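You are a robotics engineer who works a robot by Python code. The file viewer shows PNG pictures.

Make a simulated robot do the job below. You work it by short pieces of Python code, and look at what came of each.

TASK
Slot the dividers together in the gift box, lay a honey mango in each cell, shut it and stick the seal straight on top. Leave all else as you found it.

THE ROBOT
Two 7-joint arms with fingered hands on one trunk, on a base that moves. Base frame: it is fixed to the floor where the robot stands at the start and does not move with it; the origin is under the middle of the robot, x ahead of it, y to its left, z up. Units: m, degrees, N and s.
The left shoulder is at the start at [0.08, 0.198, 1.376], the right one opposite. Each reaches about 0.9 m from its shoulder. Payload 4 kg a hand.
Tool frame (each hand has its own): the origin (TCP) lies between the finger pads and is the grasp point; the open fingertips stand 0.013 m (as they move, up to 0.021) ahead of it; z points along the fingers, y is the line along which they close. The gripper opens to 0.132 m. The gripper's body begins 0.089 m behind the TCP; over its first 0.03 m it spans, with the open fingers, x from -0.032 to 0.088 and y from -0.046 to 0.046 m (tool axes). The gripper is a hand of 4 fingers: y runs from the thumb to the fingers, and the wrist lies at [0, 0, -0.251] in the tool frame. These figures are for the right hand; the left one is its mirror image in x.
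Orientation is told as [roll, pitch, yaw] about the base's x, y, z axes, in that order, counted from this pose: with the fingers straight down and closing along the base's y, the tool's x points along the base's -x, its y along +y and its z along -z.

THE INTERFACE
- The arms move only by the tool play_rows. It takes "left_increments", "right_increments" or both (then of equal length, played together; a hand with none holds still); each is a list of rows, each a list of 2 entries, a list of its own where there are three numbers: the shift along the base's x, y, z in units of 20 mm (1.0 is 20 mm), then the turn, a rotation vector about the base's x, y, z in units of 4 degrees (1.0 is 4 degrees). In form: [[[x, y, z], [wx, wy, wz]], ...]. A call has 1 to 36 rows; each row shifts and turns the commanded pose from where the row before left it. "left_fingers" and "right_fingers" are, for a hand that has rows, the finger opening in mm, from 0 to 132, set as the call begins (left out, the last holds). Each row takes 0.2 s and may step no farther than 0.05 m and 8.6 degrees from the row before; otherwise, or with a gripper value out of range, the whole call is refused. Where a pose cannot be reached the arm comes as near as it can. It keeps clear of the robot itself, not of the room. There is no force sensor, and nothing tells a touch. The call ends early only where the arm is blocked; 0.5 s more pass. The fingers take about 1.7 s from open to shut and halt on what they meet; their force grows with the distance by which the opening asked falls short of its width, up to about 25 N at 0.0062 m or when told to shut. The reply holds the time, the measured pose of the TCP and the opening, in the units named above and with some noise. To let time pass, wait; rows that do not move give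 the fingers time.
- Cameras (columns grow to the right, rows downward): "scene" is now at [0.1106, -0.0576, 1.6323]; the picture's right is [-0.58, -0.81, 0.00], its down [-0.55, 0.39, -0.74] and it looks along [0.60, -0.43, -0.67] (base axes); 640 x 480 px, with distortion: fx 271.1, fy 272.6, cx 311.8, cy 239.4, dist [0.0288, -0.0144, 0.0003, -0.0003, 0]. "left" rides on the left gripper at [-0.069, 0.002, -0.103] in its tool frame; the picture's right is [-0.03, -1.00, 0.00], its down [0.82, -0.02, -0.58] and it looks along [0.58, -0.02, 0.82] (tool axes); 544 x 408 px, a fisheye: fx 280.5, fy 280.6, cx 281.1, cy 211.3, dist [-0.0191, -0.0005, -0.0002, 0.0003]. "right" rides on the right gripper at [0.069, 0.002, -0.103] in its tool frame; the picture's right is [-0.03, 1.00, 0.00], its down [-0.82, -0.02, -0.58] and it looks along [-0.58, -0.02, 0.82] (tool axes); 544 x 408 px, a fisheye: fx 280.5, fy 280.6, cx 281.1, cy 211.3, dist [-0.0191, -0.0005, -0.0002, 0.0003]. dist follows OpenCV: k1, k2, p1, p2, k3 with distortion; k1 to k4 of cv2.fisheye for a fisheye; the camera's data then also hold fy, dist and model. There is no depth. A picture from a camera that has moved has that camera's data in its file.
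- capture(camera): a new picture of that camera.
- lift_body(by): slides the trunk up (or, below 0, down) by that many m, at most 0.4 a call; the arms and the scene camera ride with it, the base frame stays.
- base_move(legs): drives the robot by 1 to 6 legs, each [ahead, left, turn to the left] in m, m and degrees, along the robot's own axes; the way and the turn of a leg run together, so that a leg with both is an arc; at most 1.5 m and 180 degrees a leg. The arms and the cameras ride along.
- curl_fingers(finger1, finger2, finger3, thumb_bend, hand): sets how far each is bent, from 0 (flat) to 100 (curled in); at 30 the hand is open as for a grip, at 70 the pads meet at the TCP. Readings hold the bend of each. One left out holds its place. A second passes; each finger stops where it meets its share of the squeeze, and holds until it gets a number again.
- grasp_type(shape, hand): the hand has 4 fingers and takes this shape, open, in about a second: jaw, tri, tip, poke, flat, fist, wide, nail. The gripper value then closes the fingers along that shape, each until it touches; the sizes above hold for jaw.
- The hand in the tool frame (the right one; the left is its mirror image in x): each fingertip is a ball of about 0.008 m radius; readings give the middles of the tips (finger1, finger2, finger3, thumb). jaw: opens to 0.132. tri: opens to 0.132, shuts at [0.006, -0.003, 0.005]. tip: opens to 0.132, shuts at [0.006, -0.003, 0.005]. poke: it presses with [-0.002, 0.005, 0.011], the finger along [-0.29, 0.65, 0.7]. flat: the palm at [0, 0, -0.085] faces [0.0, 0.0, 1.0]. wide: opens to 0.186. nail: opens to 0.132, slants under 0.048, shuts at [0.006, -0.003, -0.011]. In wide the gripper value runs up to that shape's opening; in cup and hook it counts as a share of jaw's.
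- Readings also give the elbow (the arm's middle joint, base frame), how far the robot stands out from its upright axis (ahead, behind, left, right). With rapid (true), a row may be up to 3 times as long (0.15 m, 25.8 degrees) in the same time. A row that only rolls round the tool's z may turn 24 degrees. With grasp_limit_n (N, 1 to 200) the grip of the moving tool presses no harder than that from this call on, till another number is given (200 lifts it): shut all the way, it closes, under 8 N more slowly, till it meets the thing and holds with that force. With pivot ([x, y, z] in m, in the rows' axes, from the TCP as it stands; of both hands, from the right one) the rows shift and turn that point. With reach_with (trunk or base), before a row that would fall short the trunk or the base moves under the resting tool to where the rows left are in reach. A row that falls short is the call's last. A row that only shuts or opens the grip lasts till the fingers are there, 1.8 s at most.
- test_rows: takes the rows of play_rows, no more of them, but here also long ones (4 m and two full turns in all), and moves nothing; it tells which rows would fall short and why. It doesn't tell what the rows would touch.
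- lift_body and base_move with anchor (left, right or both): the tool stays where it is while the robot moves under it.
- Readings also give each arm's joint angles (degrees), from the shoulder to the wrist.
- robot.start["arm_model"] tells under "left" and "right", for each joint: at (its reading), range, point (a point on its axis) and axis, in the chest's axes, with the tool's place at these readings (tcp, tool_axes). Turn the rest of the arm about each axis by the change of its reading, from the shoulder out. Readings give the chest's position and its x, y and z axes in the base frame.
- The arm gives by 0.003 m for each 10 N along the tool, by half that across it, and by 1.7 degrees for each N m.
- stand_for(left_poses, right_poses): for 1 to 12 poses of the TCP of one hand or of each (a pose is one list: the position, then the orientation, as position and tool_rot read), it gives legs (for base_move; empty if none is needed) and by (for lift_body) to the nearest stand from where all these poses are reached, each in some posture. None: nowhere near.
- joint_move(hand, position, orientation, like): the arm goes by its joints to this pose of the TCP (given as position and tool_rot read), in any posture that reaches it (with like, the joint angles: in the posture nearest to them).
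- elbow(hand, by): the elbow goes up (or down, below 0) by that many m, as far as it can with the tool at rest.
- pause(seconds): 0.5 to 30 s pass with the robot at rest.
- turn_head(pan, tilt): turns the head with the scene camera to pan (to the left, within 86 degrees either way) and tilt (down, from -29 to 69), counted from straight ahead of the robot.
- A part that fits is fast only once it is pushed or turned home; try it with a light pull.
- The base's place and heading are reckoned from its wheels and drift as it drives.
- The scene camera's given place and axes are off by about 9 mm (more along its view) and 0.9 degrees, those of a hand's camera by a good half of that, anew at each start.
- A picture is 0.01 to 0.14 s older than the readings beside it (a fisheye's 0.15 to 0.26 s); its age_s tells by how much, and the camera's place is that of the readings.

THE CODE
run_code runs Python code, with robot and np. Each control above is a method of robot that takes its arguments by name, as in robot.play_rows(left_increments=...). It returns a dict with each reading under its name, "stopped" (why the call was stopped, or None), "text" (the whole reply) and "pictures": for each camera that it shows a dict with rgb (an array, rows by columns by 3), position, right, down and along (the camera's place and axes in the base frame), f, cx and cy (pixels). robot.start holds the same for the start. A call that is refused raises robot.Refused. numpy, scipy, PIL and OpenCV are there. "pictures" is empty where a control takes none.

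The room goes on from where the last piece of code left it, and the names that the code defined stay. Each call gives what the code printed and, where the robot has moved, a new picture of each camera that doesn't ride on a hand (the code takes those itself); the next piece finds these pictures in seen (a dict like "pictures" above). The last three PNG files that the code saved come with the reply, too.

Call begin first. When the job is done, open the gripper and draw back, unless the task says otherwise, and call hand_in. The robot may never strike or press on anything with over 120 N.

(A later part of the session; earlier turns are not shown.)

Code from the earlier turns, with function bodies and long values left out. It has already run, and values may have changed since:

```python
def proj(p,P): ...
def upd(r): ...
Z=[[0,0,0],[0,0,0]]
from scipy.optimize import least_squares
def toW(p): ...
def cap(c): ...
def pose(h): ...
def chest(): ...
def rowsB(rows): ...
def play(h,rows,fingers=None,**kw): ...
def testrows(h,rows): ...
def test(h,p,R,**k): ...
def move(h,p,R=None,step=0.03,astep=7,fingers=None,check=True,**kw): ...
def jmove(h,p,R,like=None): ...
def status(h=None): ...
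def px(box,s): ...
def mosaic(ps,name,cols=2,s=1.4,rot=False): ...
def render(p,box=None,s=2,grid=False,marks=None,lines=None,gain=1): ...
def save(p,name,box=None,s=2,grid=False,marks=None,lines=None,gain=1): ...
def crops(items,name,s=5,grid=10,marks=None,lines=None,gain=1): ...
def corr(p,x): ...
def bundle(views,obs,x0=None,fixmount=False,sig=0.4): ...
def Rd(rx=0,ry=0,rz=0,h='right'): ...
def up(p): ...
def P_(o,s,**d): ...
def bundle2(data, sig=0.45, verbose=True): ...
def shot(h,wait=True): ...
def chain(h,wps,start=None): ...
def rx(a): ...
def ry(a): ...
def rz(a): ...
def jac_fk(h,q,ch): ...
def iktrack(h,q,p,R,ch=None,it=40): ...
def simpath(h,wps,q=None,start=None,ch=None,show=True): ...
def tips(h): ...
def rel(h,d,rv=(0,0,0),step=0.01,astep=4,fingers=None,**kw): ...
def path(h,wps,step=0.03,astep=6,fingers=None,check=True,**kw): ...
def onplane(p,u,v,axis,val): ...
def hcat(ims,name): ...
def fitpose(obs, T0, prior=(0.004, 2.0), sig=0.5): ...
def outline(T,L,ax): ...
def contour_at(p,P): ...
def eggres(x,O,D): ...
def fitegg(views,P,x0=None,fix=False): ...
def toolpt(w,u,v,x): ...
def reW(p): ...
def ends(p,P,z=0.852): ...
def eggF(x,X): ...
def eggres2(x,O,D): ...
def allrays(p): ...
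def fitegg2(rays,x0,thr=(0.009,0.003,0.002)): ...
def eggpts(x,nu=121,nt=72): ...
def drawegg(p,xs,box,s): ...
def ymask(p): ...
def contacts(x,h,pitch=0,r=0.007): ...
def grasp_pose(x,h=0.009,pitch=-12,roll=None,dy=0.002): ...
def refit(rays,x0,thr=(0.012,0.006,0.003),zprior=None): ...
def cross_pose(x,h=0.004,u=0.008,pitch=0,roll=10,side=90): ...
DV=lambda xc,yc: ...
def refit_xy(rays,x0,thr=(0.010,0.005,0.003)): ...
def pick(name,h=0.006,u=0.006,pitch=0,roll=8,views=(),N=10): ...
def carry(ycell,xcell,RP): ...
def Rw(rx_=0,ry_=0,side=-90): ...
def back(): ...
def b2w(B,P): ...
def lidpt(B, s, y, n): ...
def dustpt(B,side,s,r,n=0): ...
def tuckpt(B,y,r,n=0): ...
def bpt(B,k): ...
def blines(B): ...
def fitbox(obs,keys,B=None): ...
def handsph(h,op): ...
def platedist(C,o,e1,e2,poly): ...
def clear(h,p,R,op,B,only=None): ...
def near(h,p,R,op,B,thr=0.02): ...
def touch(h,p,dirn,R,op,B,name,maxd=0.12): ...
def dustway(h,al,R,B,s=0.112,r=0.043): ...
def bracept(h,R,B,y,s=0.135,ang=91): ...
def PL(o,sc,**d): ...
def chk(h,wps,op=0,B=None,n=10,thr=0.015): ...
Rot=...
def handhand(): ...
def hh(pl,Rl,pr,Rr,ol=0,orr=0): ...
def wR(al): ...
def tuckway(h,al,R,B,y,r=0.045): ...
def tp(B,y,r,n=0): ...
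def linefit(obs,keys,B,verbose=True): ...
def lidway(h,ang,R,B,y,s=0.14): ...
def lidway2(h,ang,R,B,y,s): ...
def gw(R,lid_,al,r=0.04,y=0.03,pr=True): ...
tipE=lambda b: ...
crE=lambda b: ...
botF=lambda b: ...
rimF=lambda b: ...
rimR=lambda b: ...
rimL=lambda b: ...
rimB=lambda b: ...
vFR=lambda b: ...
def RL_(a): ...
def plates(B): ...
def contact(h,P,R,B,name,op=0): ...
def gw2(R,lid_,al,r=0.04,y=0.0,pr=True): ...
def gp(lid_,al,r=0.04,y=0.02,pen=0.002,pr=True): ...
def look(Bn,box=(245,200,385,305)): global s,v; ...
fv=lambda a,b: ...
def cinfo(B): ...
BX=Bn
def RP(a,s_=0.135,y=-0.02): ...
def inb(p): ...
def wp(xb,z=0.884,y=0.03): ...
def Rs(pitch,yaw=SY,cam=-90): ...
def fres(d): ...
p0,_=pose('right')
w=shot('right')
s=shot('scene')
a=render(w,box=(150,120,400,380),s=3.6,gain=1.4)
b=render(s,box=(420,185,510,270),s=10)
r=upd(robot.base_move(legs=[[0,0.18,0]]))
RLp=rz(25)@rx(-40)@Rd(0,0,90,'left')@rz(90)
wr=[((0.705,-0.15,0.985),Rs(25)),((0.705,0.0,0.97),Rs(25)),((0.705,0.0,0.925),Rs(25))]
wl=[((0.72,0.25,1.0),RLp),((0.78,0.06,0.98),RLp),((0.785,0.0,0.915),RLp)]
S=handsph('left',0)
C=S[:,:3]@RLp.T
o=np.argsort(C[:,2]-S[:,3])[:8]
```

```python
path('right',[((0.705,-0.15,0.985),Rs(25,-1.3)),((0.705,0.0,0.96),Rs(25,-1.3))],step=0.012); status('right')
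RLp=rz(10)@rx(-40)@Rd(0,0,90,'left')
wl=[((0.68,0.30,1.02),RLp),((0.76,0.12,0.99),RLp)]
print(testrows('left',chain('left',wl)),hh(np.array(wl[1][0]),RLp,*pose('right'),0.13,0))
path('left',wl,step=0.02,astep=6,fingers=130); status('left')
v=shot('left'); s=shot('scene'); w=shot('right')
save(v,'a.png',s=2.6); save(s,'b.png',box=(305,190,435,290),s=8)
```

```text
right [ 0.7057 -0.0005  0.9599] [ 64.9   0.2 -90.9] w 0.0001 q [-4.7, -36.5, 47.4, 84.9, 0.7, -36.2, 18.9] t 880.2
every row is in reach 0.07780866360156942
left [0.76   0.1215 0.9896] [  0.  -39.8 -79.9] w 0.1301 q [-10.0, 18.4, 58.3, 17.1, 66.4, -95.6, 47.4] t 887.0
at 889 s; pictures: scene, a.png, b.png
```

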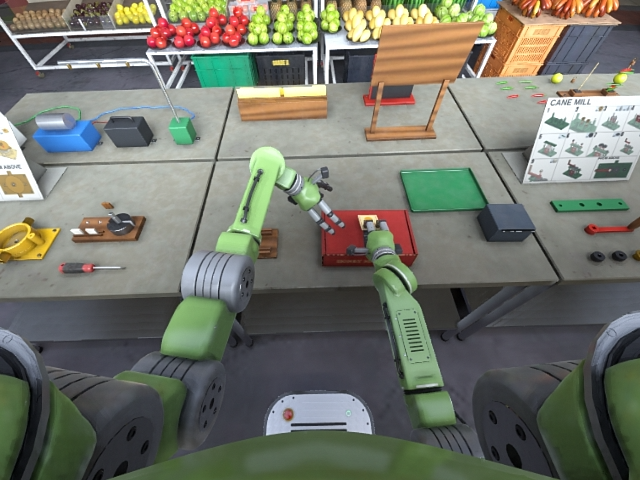

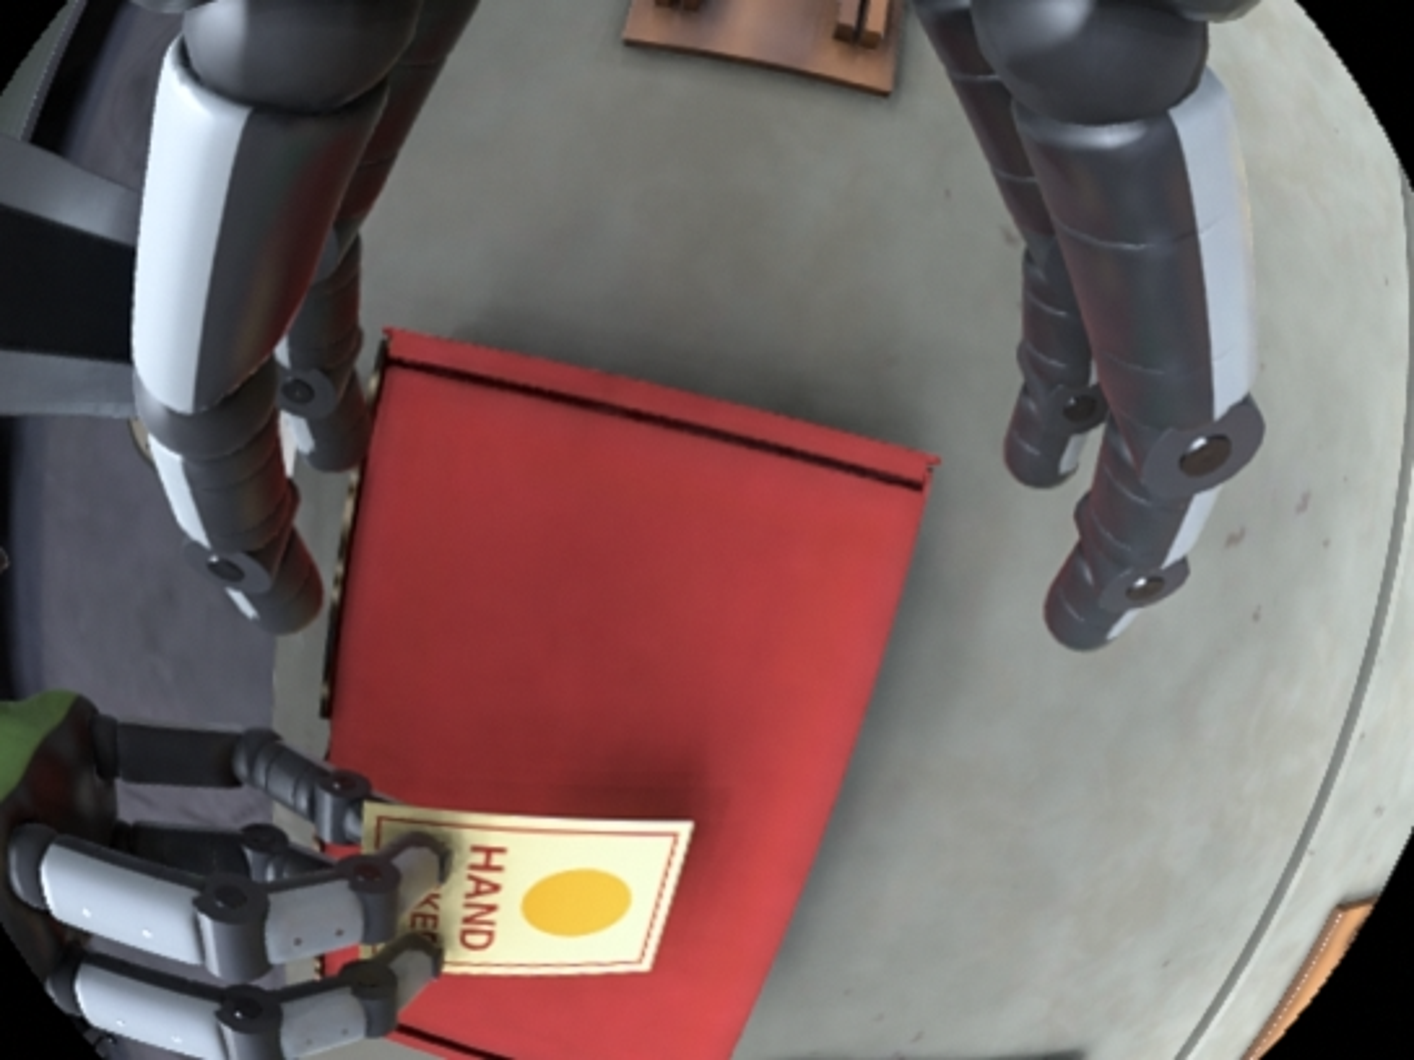

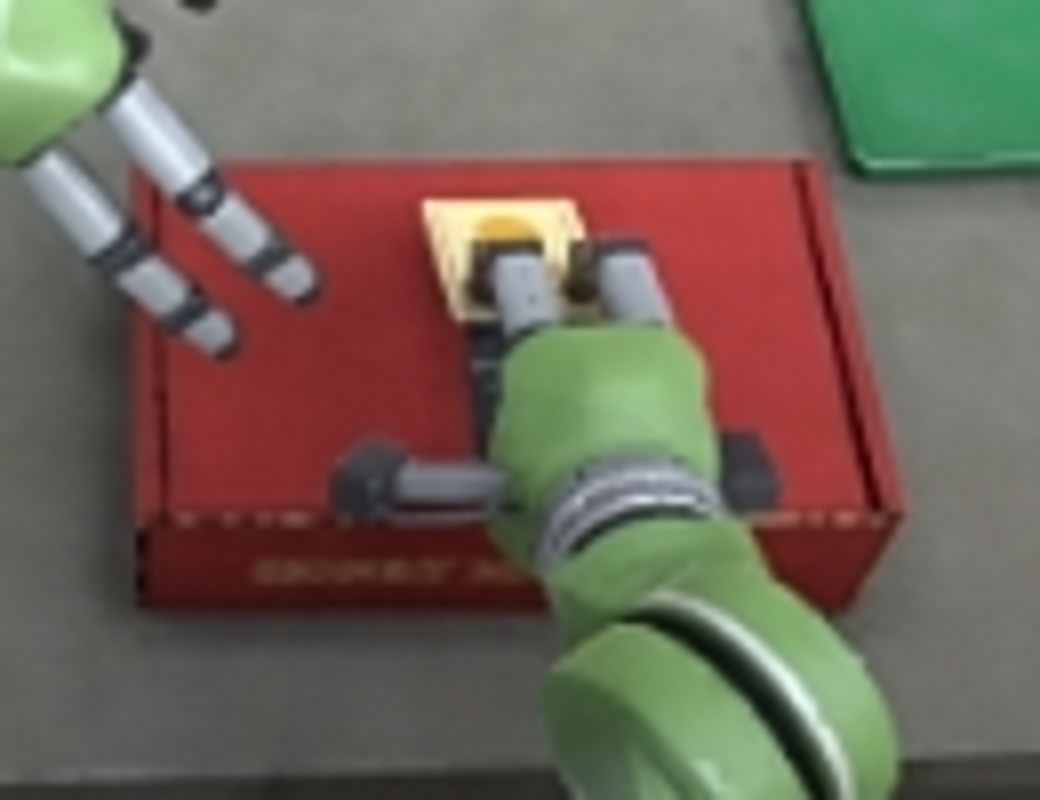

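```python
fv=px((0,0),2.6); fs=px((305,190),8); fq=px((150,120),3.6)
obs=[(v,fv(*q),rimL) for q in[(395,330),(640,383),(930,458)]]+[(v,fv(*q),rimB) for q in[(927,490),(855,740),(735,1050)]]+[(v,fv(*q),rimF) for q in[(344,490),(322,700)]]
obs+=[(s,fs(*q),rimB) for q in[(230,158),(810,157)]]+[(s,fs(*q),rimR) for q in[(820,165),(903,508)]]+[(s,fs(*q),rimL) for q in[(134,300),(133,505)]]+[(s,fs(*q),botF) for q in[(150,611),(845,611)]]
BX=linefit(obs,['x','y','yaw'],BX)
def sealc(x): 
    R=Rot.from_euler('xyz',x[3:],degrees=True).as_matrix()
    return {k:x[:3]+R@np.array([a*.044,b*.030,0]) for k,(a,b) in dict(farL=(1,1),farR=(1,-1),nearL=(-1,1),nearR=(-1,-1)).items()}
def fitseal(ob,x0):
    r=least_squares(lambda x:np.concatenate([proj(p,sealc(x)[k])[0]-uv for p,k,uv in ob]),x0,x_scale=[.001]*3+[1]*3);print(r.x.round(4),r.fun.round(1));return r.x
ob=[(v,'farL',fv(694,821)),(v,'farR',fv(651,971)),(v,'nearL',fv(363,801)),(s,'farL',fs(421,200)),(s,'farR',fs(576,199)),(s,'nearL',fs(454,321)),(w,'nearL',fq(463,478)),(w,'nearR',fq(434,36)),(w,'farL',fq(398,675))]
xs=fitseal(ob,np.array([0.74,0,0.945,0,21,-1.]))
xs2=fitseal(ob[:6],xs)
print(sealc(xs)); print('lid centre',b2w(BX,(-0.087,0,0.896))[0])
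save(w,'a.png',box=(150,120,400,380),s=3.6,marks=list(sealc(xs).values()))
```

```text
{'x': 0.8264, 'y': -0.0048, 'yaw': -2.1451} [-0.4  0.2  0.6  0.1  0.4 -0.   1.3 -0.9 -1.6 -1.2 -0.1 -0.3 -0.3 -0.9 -0.8 -0.8]
[ 0.7365  0.0002  0.9448  0.4738 21.0436 -1.2052] [-0.9  0.7 -1.   0.8  1.5 -0.3 -0.   0.8 -0.9  0.7 -0.1  0.3 -0.2 -0.5  0.   0.2 -0.   1.5]
[ 0.7366  0.0014  0.9462  1.9145 20.515  -0.2796] [-0.3  0.3 -0.   0.2  0.2  0.  -0.5  0.3 -1.4  0.4 -0.1  0. ]
{'farL': array([0.7782, 0.0293, 0.9293]), 'farR': array([ 0.7768, -0.0307,  0.9288]), 'nearL': array([0.6961, 0.031 , 0.9609]), 'nearR': array([ 0.6947, -0.0289,  0.9604])}
lid centre [ 0.7395 -0.0015  0.896 ]
at 889 s; pictures: a.png
```

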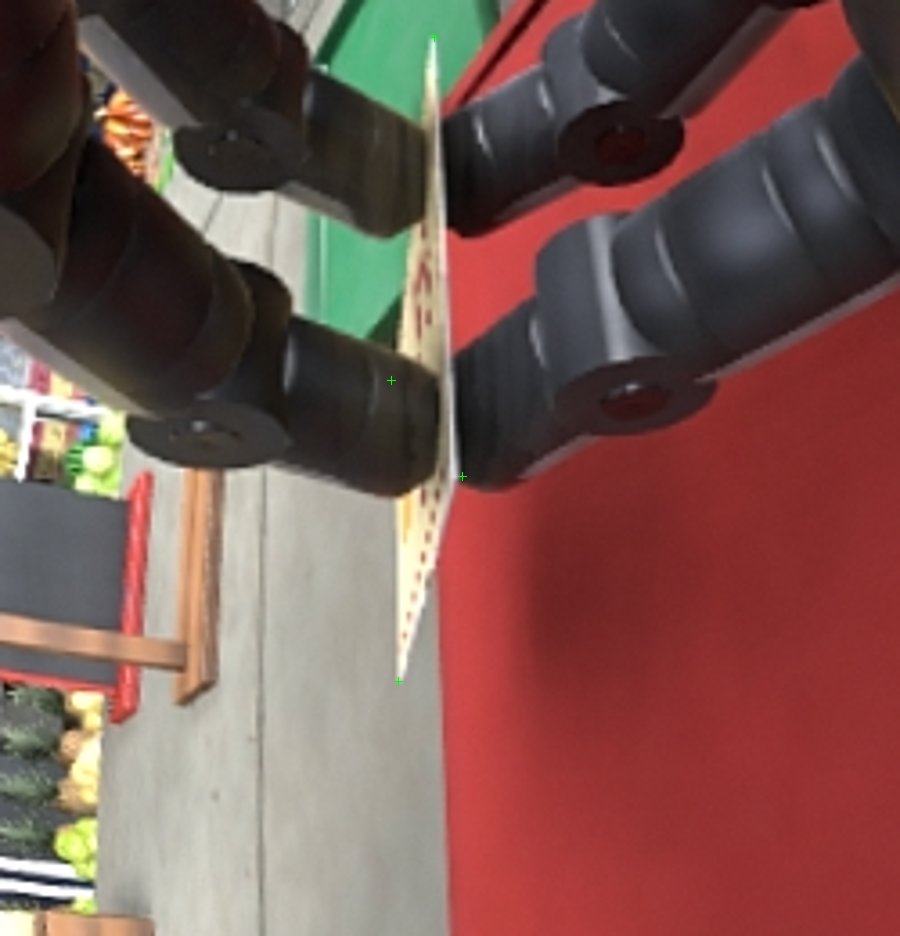

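```python
pR,RR=pose('right')
SL={k:RR.T@(c-pR) for k,c in sealc(xs).items()}   # seal corners in the tool frame
Rg=Rs(25,-2.4)
farm=(SL['farL']+SL['farR'])/2
Ftar=b2w(BX,(-0.087+0.044,0,0.8962))[0]
Pg=Ftar-Rg@farm; print(Pg,{k:(Pg+Rg@c).round(4) for k,c in SL.items()},near('right',Pg,Rg,0,BX))
e1=Rg@(SL['nearL']-SL['farL']);e1/=np.linalg.norm(e1);e2=Rg@(SL['farL']-SL['farR']);e2/=np.linalg.norm(e2)
SP=(Ftar,e1,e2,[(0,-.03),(.088,-.03),(.088,.03),(0,.03)])
def pin(R,dx,dy):
    S=handsph('left',0);P=Ftar+np.array([dx,dy,0.06])
    while (platedist(S[:,:3]@R.T+P,*SP)-S[:,3]).min()>0 and P[2]>0.89: P=P-[0,0,0.0005]
    C=S[:,:3]@R.T+P;d=platedist(C,*SP)-S[:,3];i=d.argmin()
    print(P.round(4),(S[i,:3]*1000).round(),'from far edge %.4f y %.4f'%((C[i]-Ftar)@e1,(C[i]-Ftar)@e2),near('left',P,R,0,BX),'hh %.3f'%hh(P,R,Pg,Rg,0,15))
    return P
for yw,t,ro in ((10,40,0),(10,40,-20),(10,40,20),(10,30,0),(0,45,-20)):
    R=rz(yw)@rx(-t)@Rd(0,0,90,'left')@rz(ro);print(yw,t,ro);P=pin(R,-0.002,-0.012);simpath('left',[(P,R)])
path('right',[(Pg+[0,0,0.02],Rg),(Pg+[0,0,0.004],Rg)],step=0.004); status('right')
w=shot('right'); v=shot('left')
a=render(w,box=(150,120,400,380),s=3.6,gain=1.4); b=render(v,box=(100,230,330,408),s=4); hcat([a,b],'a.png')
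```

```text
[ 0.7111 -0.0014  0.9258] {'farL': array([0.785 , 0.0268, 0.8963]), 'farR': array([ 0.782 , -0.0331,  0.8961]), 'nearL': array([0.7029, 0.0308, 0.9278]), 'nearR': array([ 0.6999, -0.0291,  0.9275])} {'lid': 0.002, 'tuck': 0.003, 'wF': 0.008}
10 40 0
[ 0.7815 -0.0152  0.9257] [18. -7.  5.] from far edge 0.0149 y -0.0033 {'lid': 0.006} hh -0.002
   [ 0.7815 -0.0152  0.9257] [-23.  56.   2.  21.  58. -71.  39.] err 0.0000 marg 19
10 40 -20
[ 0.7815 -0.0152  0.9252] [18. -7.  5.] from far edge 0.0202 y -0.0071 {'lid': 0.004} hh -0.001
   [ 0.7815 -0.0152  0.9252] [-23.  56.   2.  21.  58. -71.  59.] err 0.0000 marg 19
10 40 20
[ 0.7815 -0.0152  0.9267] [ 18. -23.  -6.] from far edge 0.0270 y 0.0068 {'lid': 0.006} hh 0.005
   [ 0.7815 -0.0152  0.9267] [-23.  56.   2.  22.  58. -72.  20.] err 0.0000 marg 20
10 30 0
[ 0.7815 -0.0152  0.9237] [18. -7.  5.] from far edge 0.0155 y -0.0008 {'lid': 0.006} hh -0.001
   [ 0.7815 -0.0152  0.9237] [-25.  74. -15.  14.  47. -68.  43.] err 0.0066 marg 11
0 45 -20
[ 0.7815 -0.0152  0.9252] [18. -7.  5.] from far edge 0.0189 y -0.0059 {'lid': 0.004} hh 0.001
   [ 0.7815 -0.0152  0.9252] [-20.  61.  -8.  26.  67. -78.  49.] err 0.0164 marg 18
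right [ 0.7116 -0.0015  0.9309] [ 65.   -0.1 -92.5] w 0.0001 q [-5.9, -34.0, 45.2, 80.4, -7.4, -31.9, 25.1] t 891.4
at 892 s; pictures: scene, a.png
```

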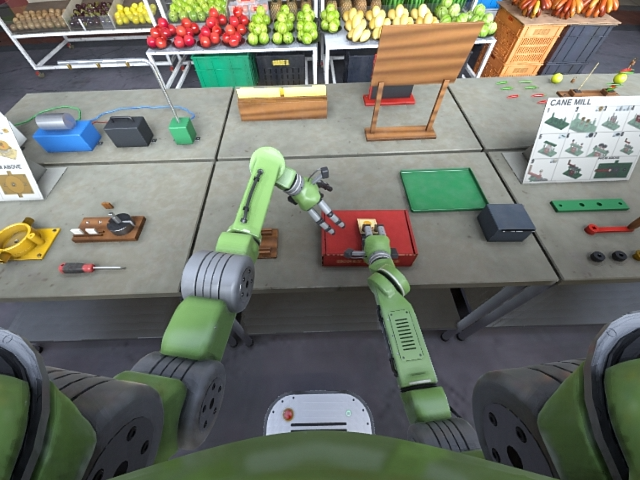

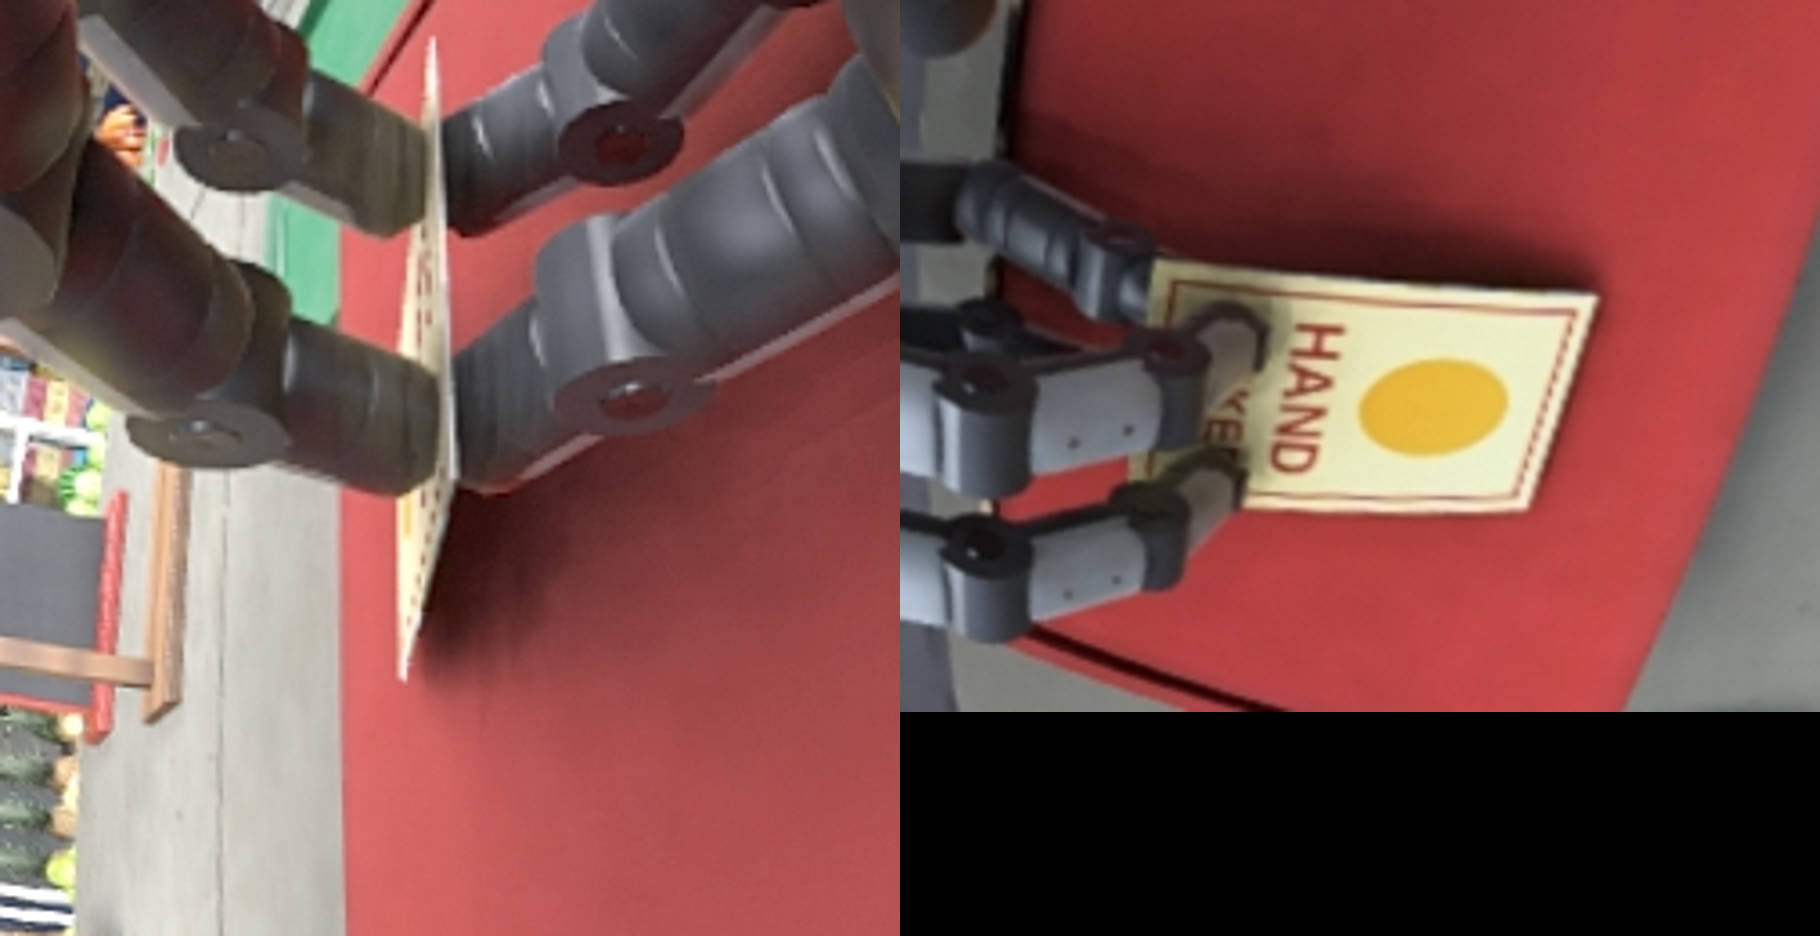

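```python
for yw,t,ro,dx,dy in ((10,35,-90,0.006,-0.008),(15,35,-100,0.006,-0.008),(20,40,-70,0.008,-0.008),(15,50,0,0.002,-0.012),(15,55,-10,0.004,-0.010),(20,35,-110,0.006,-0.008)):
    R=rz(yw)@rx(-t)@Rd(0,0,90,'left')@rz(ro);print(yw,t,ro);P=pin(R,dx,dy);simpath('left',[(P+[0,0.05,0.06],R),(P,R)])
```

```text
10 35 -90
[ 0.7895 -0.0112  0.9217] [18. 23. -6.] from far edge 0.0212 y 0.0101 {'lid': 0.008, 'wB': 0.018} hh 0.026
   [0.7895 0.0388 0.9817] [-19.  43.  25.  25.  58. -90. 143.] err 0.0000 marg 21
   [ 0.7895 -0.0112  0.9217] [-23.  64.  -9.  24.  52. -72. 133.] err 0.0065 marg 17
15 35 -100
[ 0.7895 -0.0112  0.9212] [18. 23. -6.] from far edge 0.0256 y 0.0042 {'lid': 0.006, 'wB': 0.019} hh 0.015
   [0.7895 0.0388 0.9812] [-20.  38.  32.  24.  55. -87. 157.] err 0.0000 marg 15
   [ 0.7895 -0.0112  0.9212] [-24.  59.  -1.  20.  50. -69. 147.] err 0.0000 marg 18
20 40 -70
[ 0.7915 -0.0112  0.9242] [18. 23. -6.] from far edge 0.0143 y 0.0121 {'lid': 0.005} hh 0.028
   [0.7915 0.0388 0.9842] [-19.  30.  37.  27.  56. -83. 129.] err 0.0000 marg 21
   [ 0.7915 -0.0112  0.9242] [-24.  45.  14.  25.  51. -68. 121.] err 0.0000 marg 23
15 50 0
[ 0.7855 -0.0152  0.9262] [ 18. -23.  -6.] from far edge 0.0298 y -0.0035 {'lid': 0.005} hh -0.003
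   [0.7855 0.0348 0.9862] [-16.  27.  39.  24.  67. -79.  45.] err 0.0000 marg 22
   [ 0.7855 -0.0152  0.9262] [-21.  42.  14.  24.  66. -66.  35.] err 0.0000 marg 22
15 55 -10
[ 0.7875 -0.0132  0.9252] [18. -7.  5.] from far edge 0.0108 y -0.0077 {'lid': 0.002, 'wB': 0.02} hh -0.002
   [0.7875 0.0368 0.9852] [-15.  26.  39.  24.  73. -76.  49.] err 0.0000 marg 22
   [ 0.7875 -0.0132  0.9252] [-19.  42.  12.  23.  73. -64.  38.] err 0.0000 marg 21
20 35 -110
[ 0.7895 -0.0112  0.9197] [18. 23. -6.] from far edge 0.0282 y -0.0024 {'lid': 0.003, 'wB': 0.019} hh 0.005
   [0.7895 0.0388 0.9797] [-20.  34.  41.  17.  51. -82. 170.] err 0.0000 marg 2
   [ 0.7895 -0.0112  0.9197] [-25.  50.  13.  18.  47. -67. 164.] err 0.0000 marg 8
at 892 s; pictures: none, as the robot has not moved
```

```python
RLp=rz(20)@rx(-40)@Rd(0,0,90,'left')@rz(-70)
Pp=pin(RLp,0.008,-0.021)
p,_=pose('right'); rel('right',Pg-p+[0,0,0.0003],step=0.0015); status('right')
play('left',[Z]*2,fingers=0)
wl=[((0.78,0.10,0.99),RLp),(Pp+[0.003,0.01,0.04],RLp),(Pp+[0,0,0.006],RLp)]
print(testrows('left',chain('left',wl)))
path('left',wl[:2],step=0.012,astep=6); path('left',wl[2:],step=0.004); status('left')
w=shot('right'); v=shot('left'); s=shot('scene')
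a=render(w,box=(150,120,400,380),s=3.6,gain=1.4); b=render(v,s=1.65); hcat([a,b],'a.png')
```

```text
[ 0.7915 -0.0242  0.9237] [18. 23. -6.] from far edge 0.0136 y -0.0009 {'lid': 0.005, 'wB': 0.019} hh 0.027
right [ 0.7104 -0.0022  0.9268] [ 65.   -0.2 -92.5] w 0.0001 q [-5.9, -33.6, 44.5, 79.8, -8.0, -30.9, 25.2] t 893.7
every row is in reach
left [ 0.7923 -0.0223  0.9318] [-38.3 -12.8   4.4] w 0.0 q [-24.5, 42.6, 26.9, 13.5, 50.9, -66.4, 121.4] t 906.4
at 908 s; pictures: scene, a.png
```

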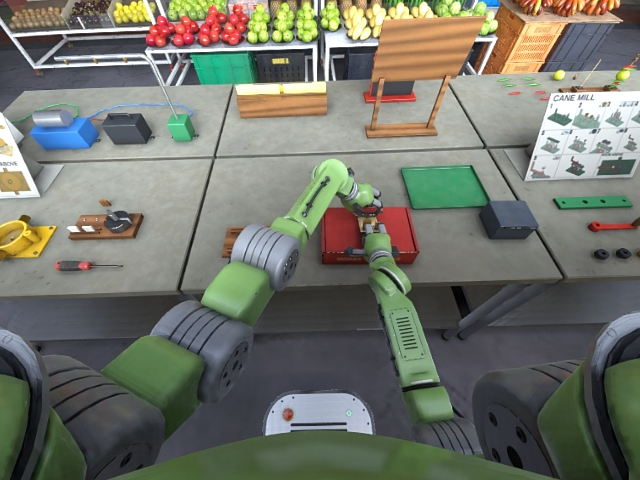

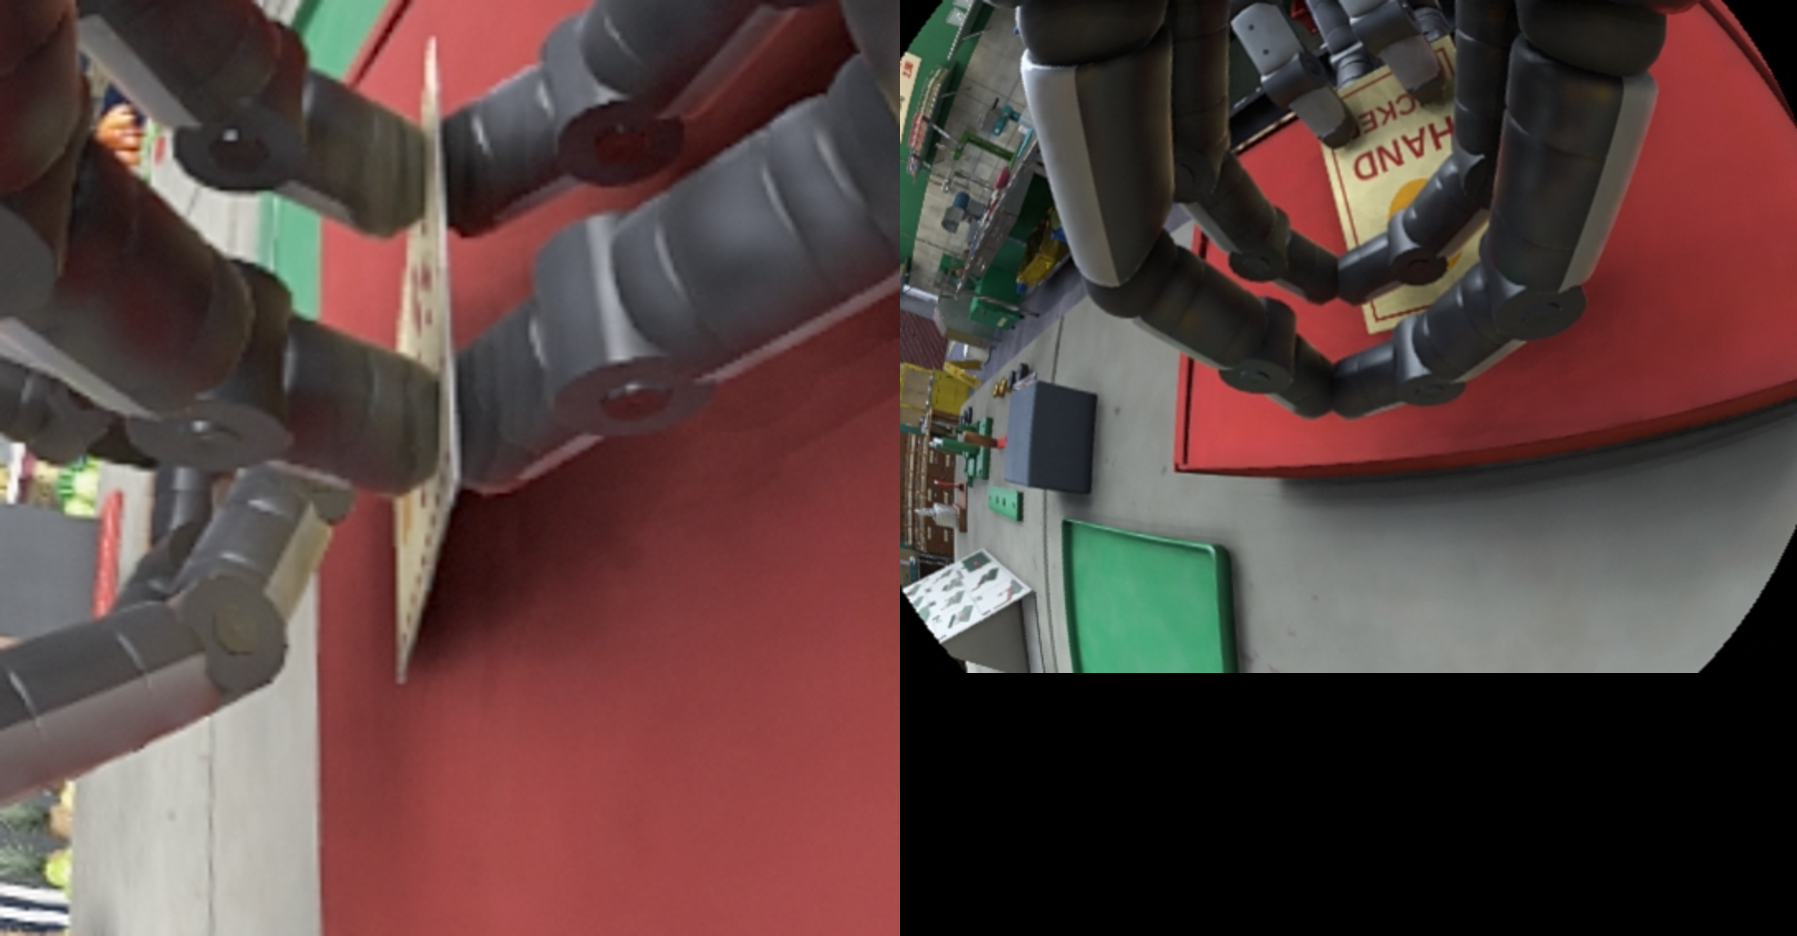

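```python
rel('left',(-0.001,0,-0.0095),step=0.0015); status('left')
w=shot('right'); v=shot('left')
a=render(w,box=(180,210,330,330),s=6,gain=1.4); b=render(v,box=(200,0,400,260),s=3,gain=1.4); hcat([a,b],'a.png')
```

```text
left [ 0.7914 -0.0231  0.9206] [-38.3 -12.8   4.4] w 0.0 q [-24.6, 43.8, 24.0, 13.4, 51.0, -64.6, 119.8] t 909.7
at 911 s; pictures: scene, a.png
```

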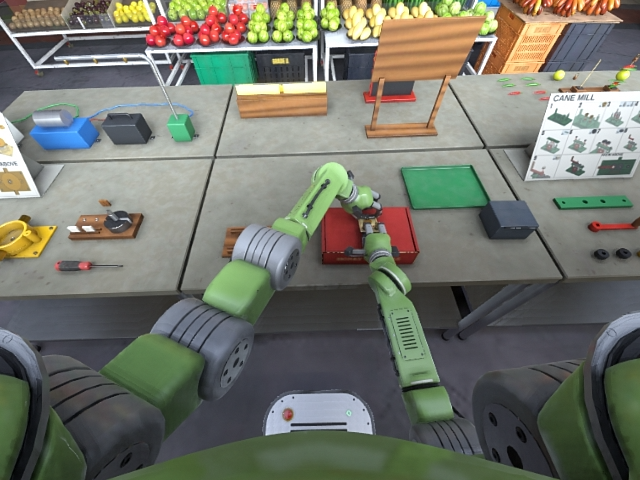

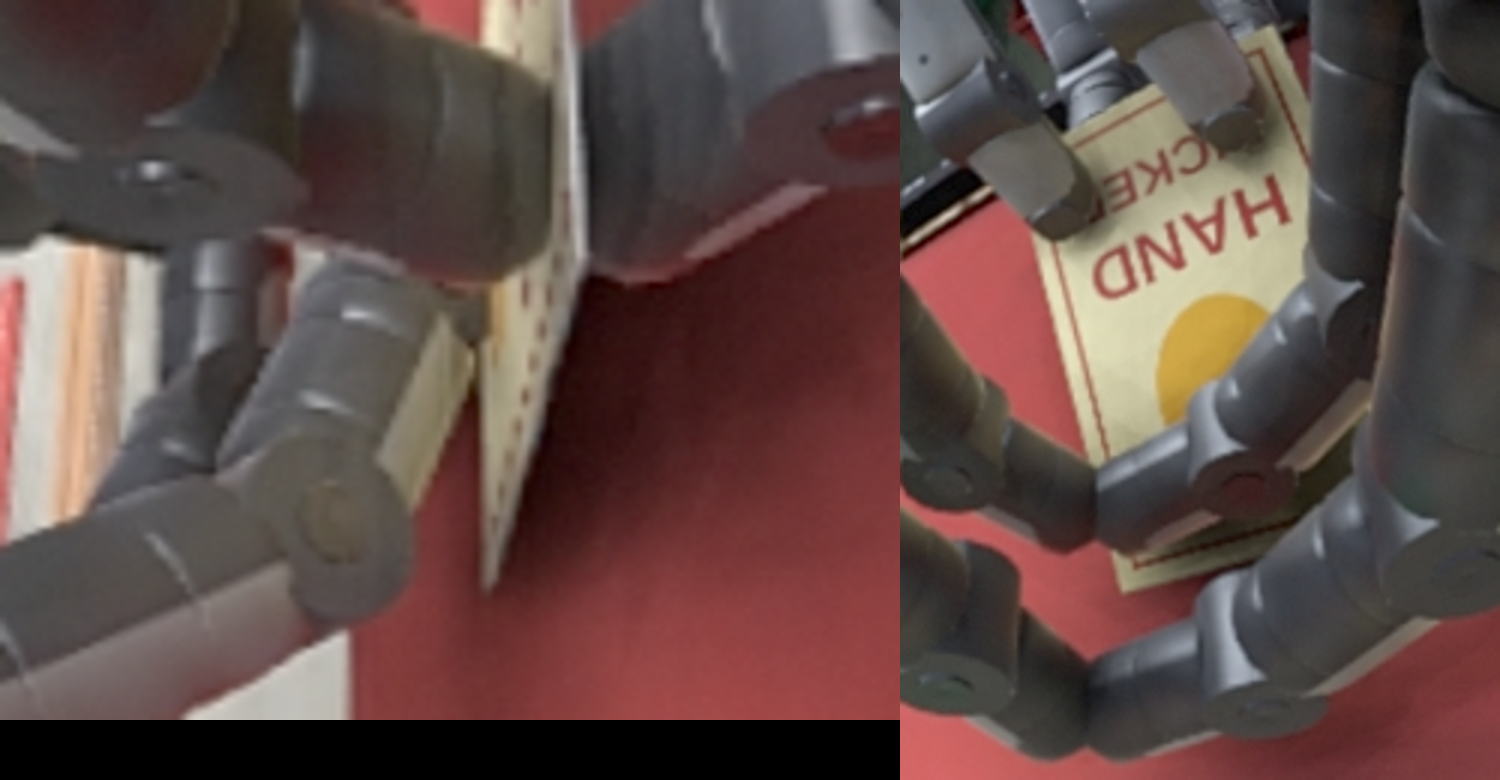

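```python
rel('left',(0,0,-0.002),step=0.001); status('left')
r=upd(robot.curl_fingers(finger1=62,finger2=62,hand='right')); print(r['stopped'],tips('right'))
v0=shot('left')
rel('right',(-0.005,0,0.0015),step=0.001); status('right')
w=shot('right'); v=shot('left')
a=render(w,box=(150,120,400,380),s=3,gain=1.4); b=render(v0,box=(220,0,370,220),s=3.5,gain=1.4); c=render(v,box=(220,0,370,220),s=3.5,gain=1.4); hcat([a,b,c],'a.png')
```

```text
left [ 0.7912 -0.0227  0.9203] [-38.3 -12.8   4.4] w 0.0 q [-24.6, 43.7, 24.1, 13.4, 50.9, -64.6, 119.7] t 911.3
None [[ 0.7232  0.0154  0.9421]
 [ 0.7228 -0.022   0.9407]
 [ 0.7108 -0.0202  0.9189]
 [ 0.7119  0.0153  0.9197]]
right [ 0.7052 -0.0019  0.9273] [ 65.   -0.1 -92.5] w 0.0118 q [-6.2, -38.8, 52.0, 78.5, -7.8, -32.0, 25.7] t 914.6
at 916 s; pictures: scene, a.png
```

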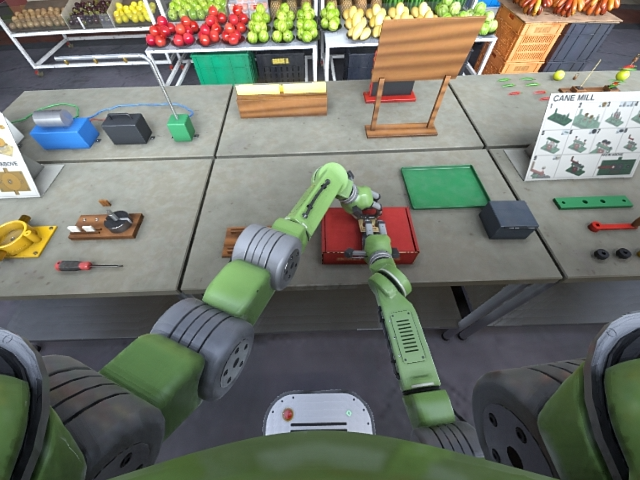

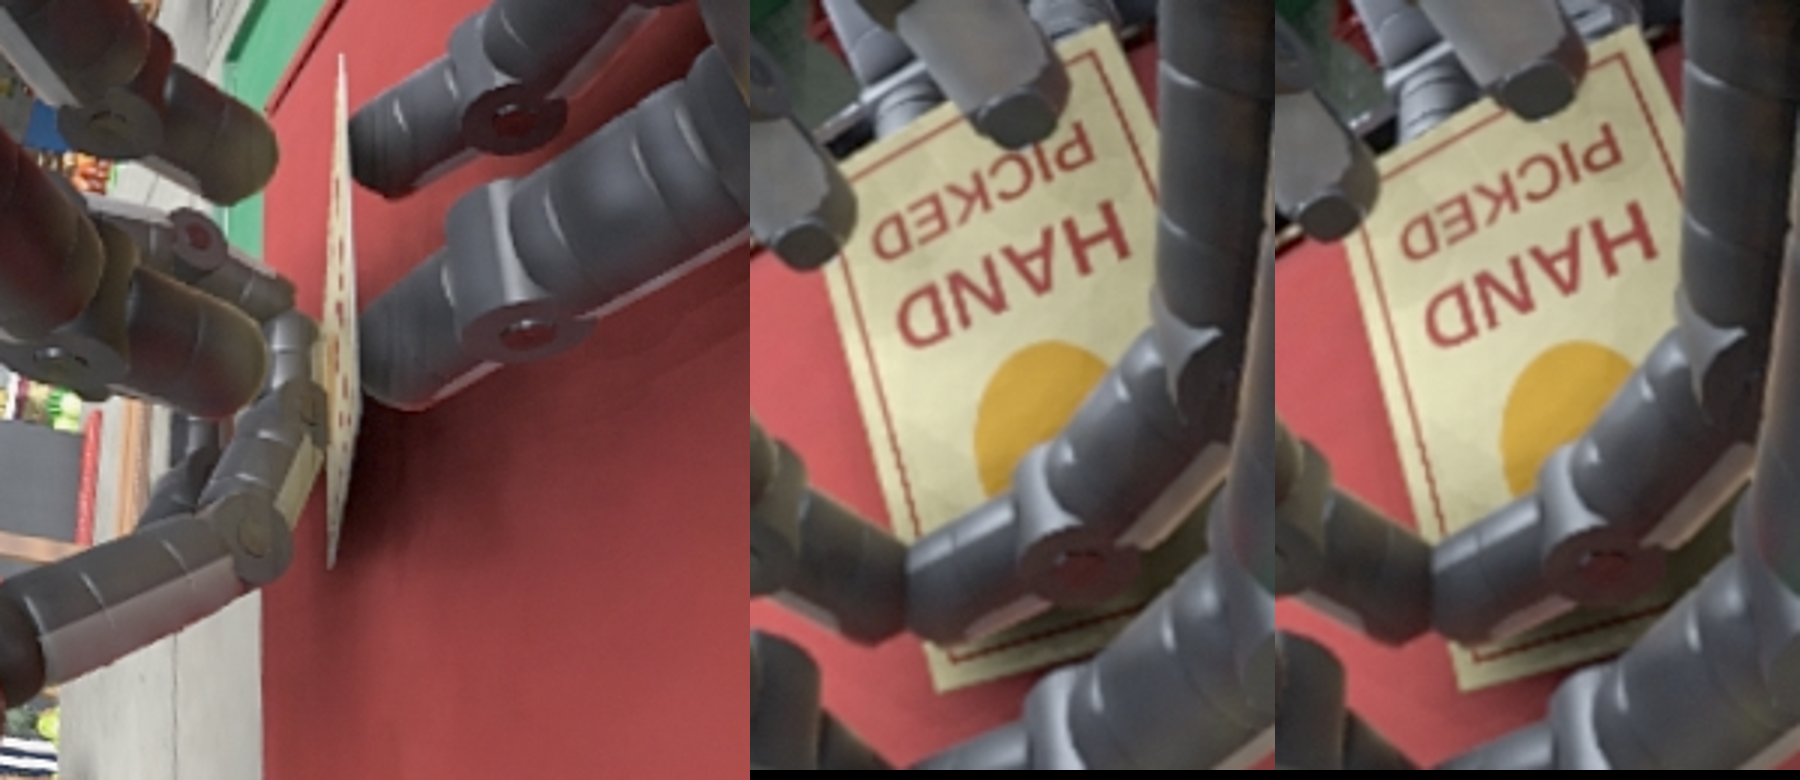

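```python
rel('right',(-0.012,0,0.002),step=0.0015)
w0=shot('right')
rel('right',(-0.018,0,0.002),step=0.003); status('right')
w=shot('right'); v=shot('left')
a=render(w0,box=(150,120,400,380),s=2.4,gain=1.4); b=render(w,box=(150,120,400,380),s=2.4,gain=1.4); c=render(v,box=(220,0,370,220),s=3.5,gain=1.4); hcat([a,b,c],'a.png')
```

```text
right [ 0.6761 -0.0038  0.9307] [ 65.1  -0.1 -92.5] w 0.0121 q [-6.5, -44.9, 52.4, 83.9, -8.5, -31.7, 26.3] t 919.9
at 921 s; pictures: scene, a.png
```

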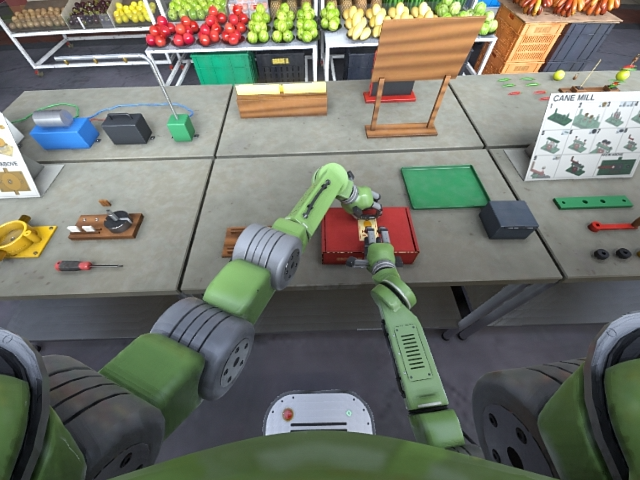

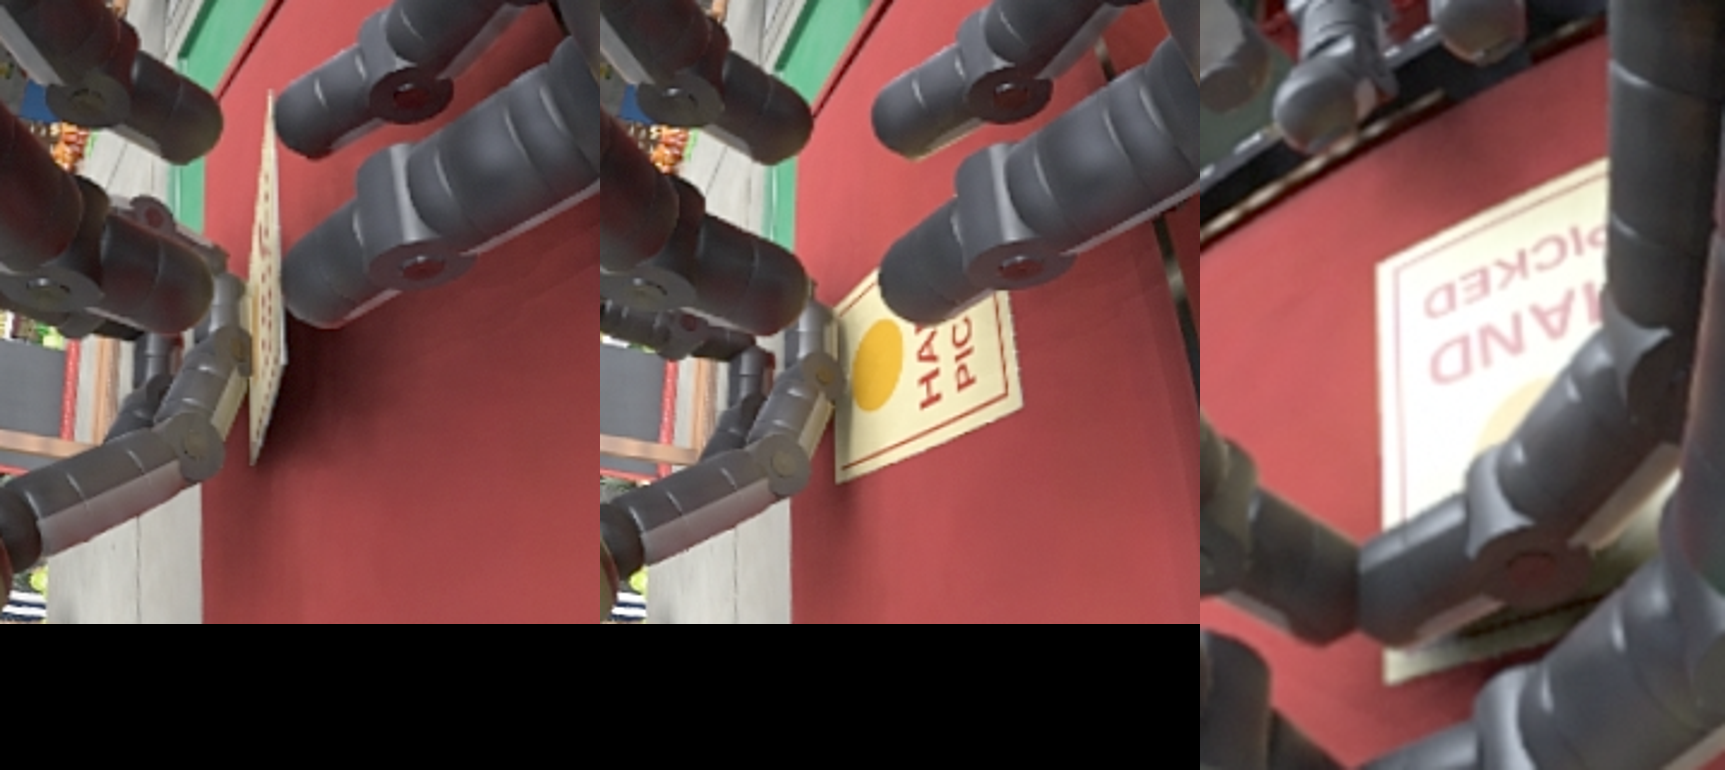

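```python
rel('left',(0,0.0,0.02),step=0.005)
RLv=rz(10)@rx(-40)@Rd(0,0,90,'left')
path('left',[((0.78,0.06,0.98),RLp),((0.75,0.10,0.99),RLv)],step=0.015,astep=7); play('left',[Z]*3,fingers=130); status('left')
rel('right',(0,-0.10,0.03),step=0.012); status('right')
v=shot('left'); s=shot('scene')
save(v,'a.png',s=2.6); save(s,'b.png',box=(305,190,435,290),s=8)
```

```text
left [0.7505 0.0998 0.9893] [  0.  -39.8 -80.2] w 0.1306 q [-12.3, 18.2, 47.7, 35.7, 68.2, -102.4, 56.9] t 927.9
STOPPED: stopped in row 7 (right hand): the arm was blocked (arm near the robot's body); the commanded pose is now the measured one
right [ 0.6755 -0.0553  0.9495] [ 65.1  -0.1 -92.5] w 0.0121 q [5.8, -46.4, 54.8, 85.6, 15.9, -33.6, 0.3] t 930.1
at 931 s; pictures: scene, a.png, b.png
```

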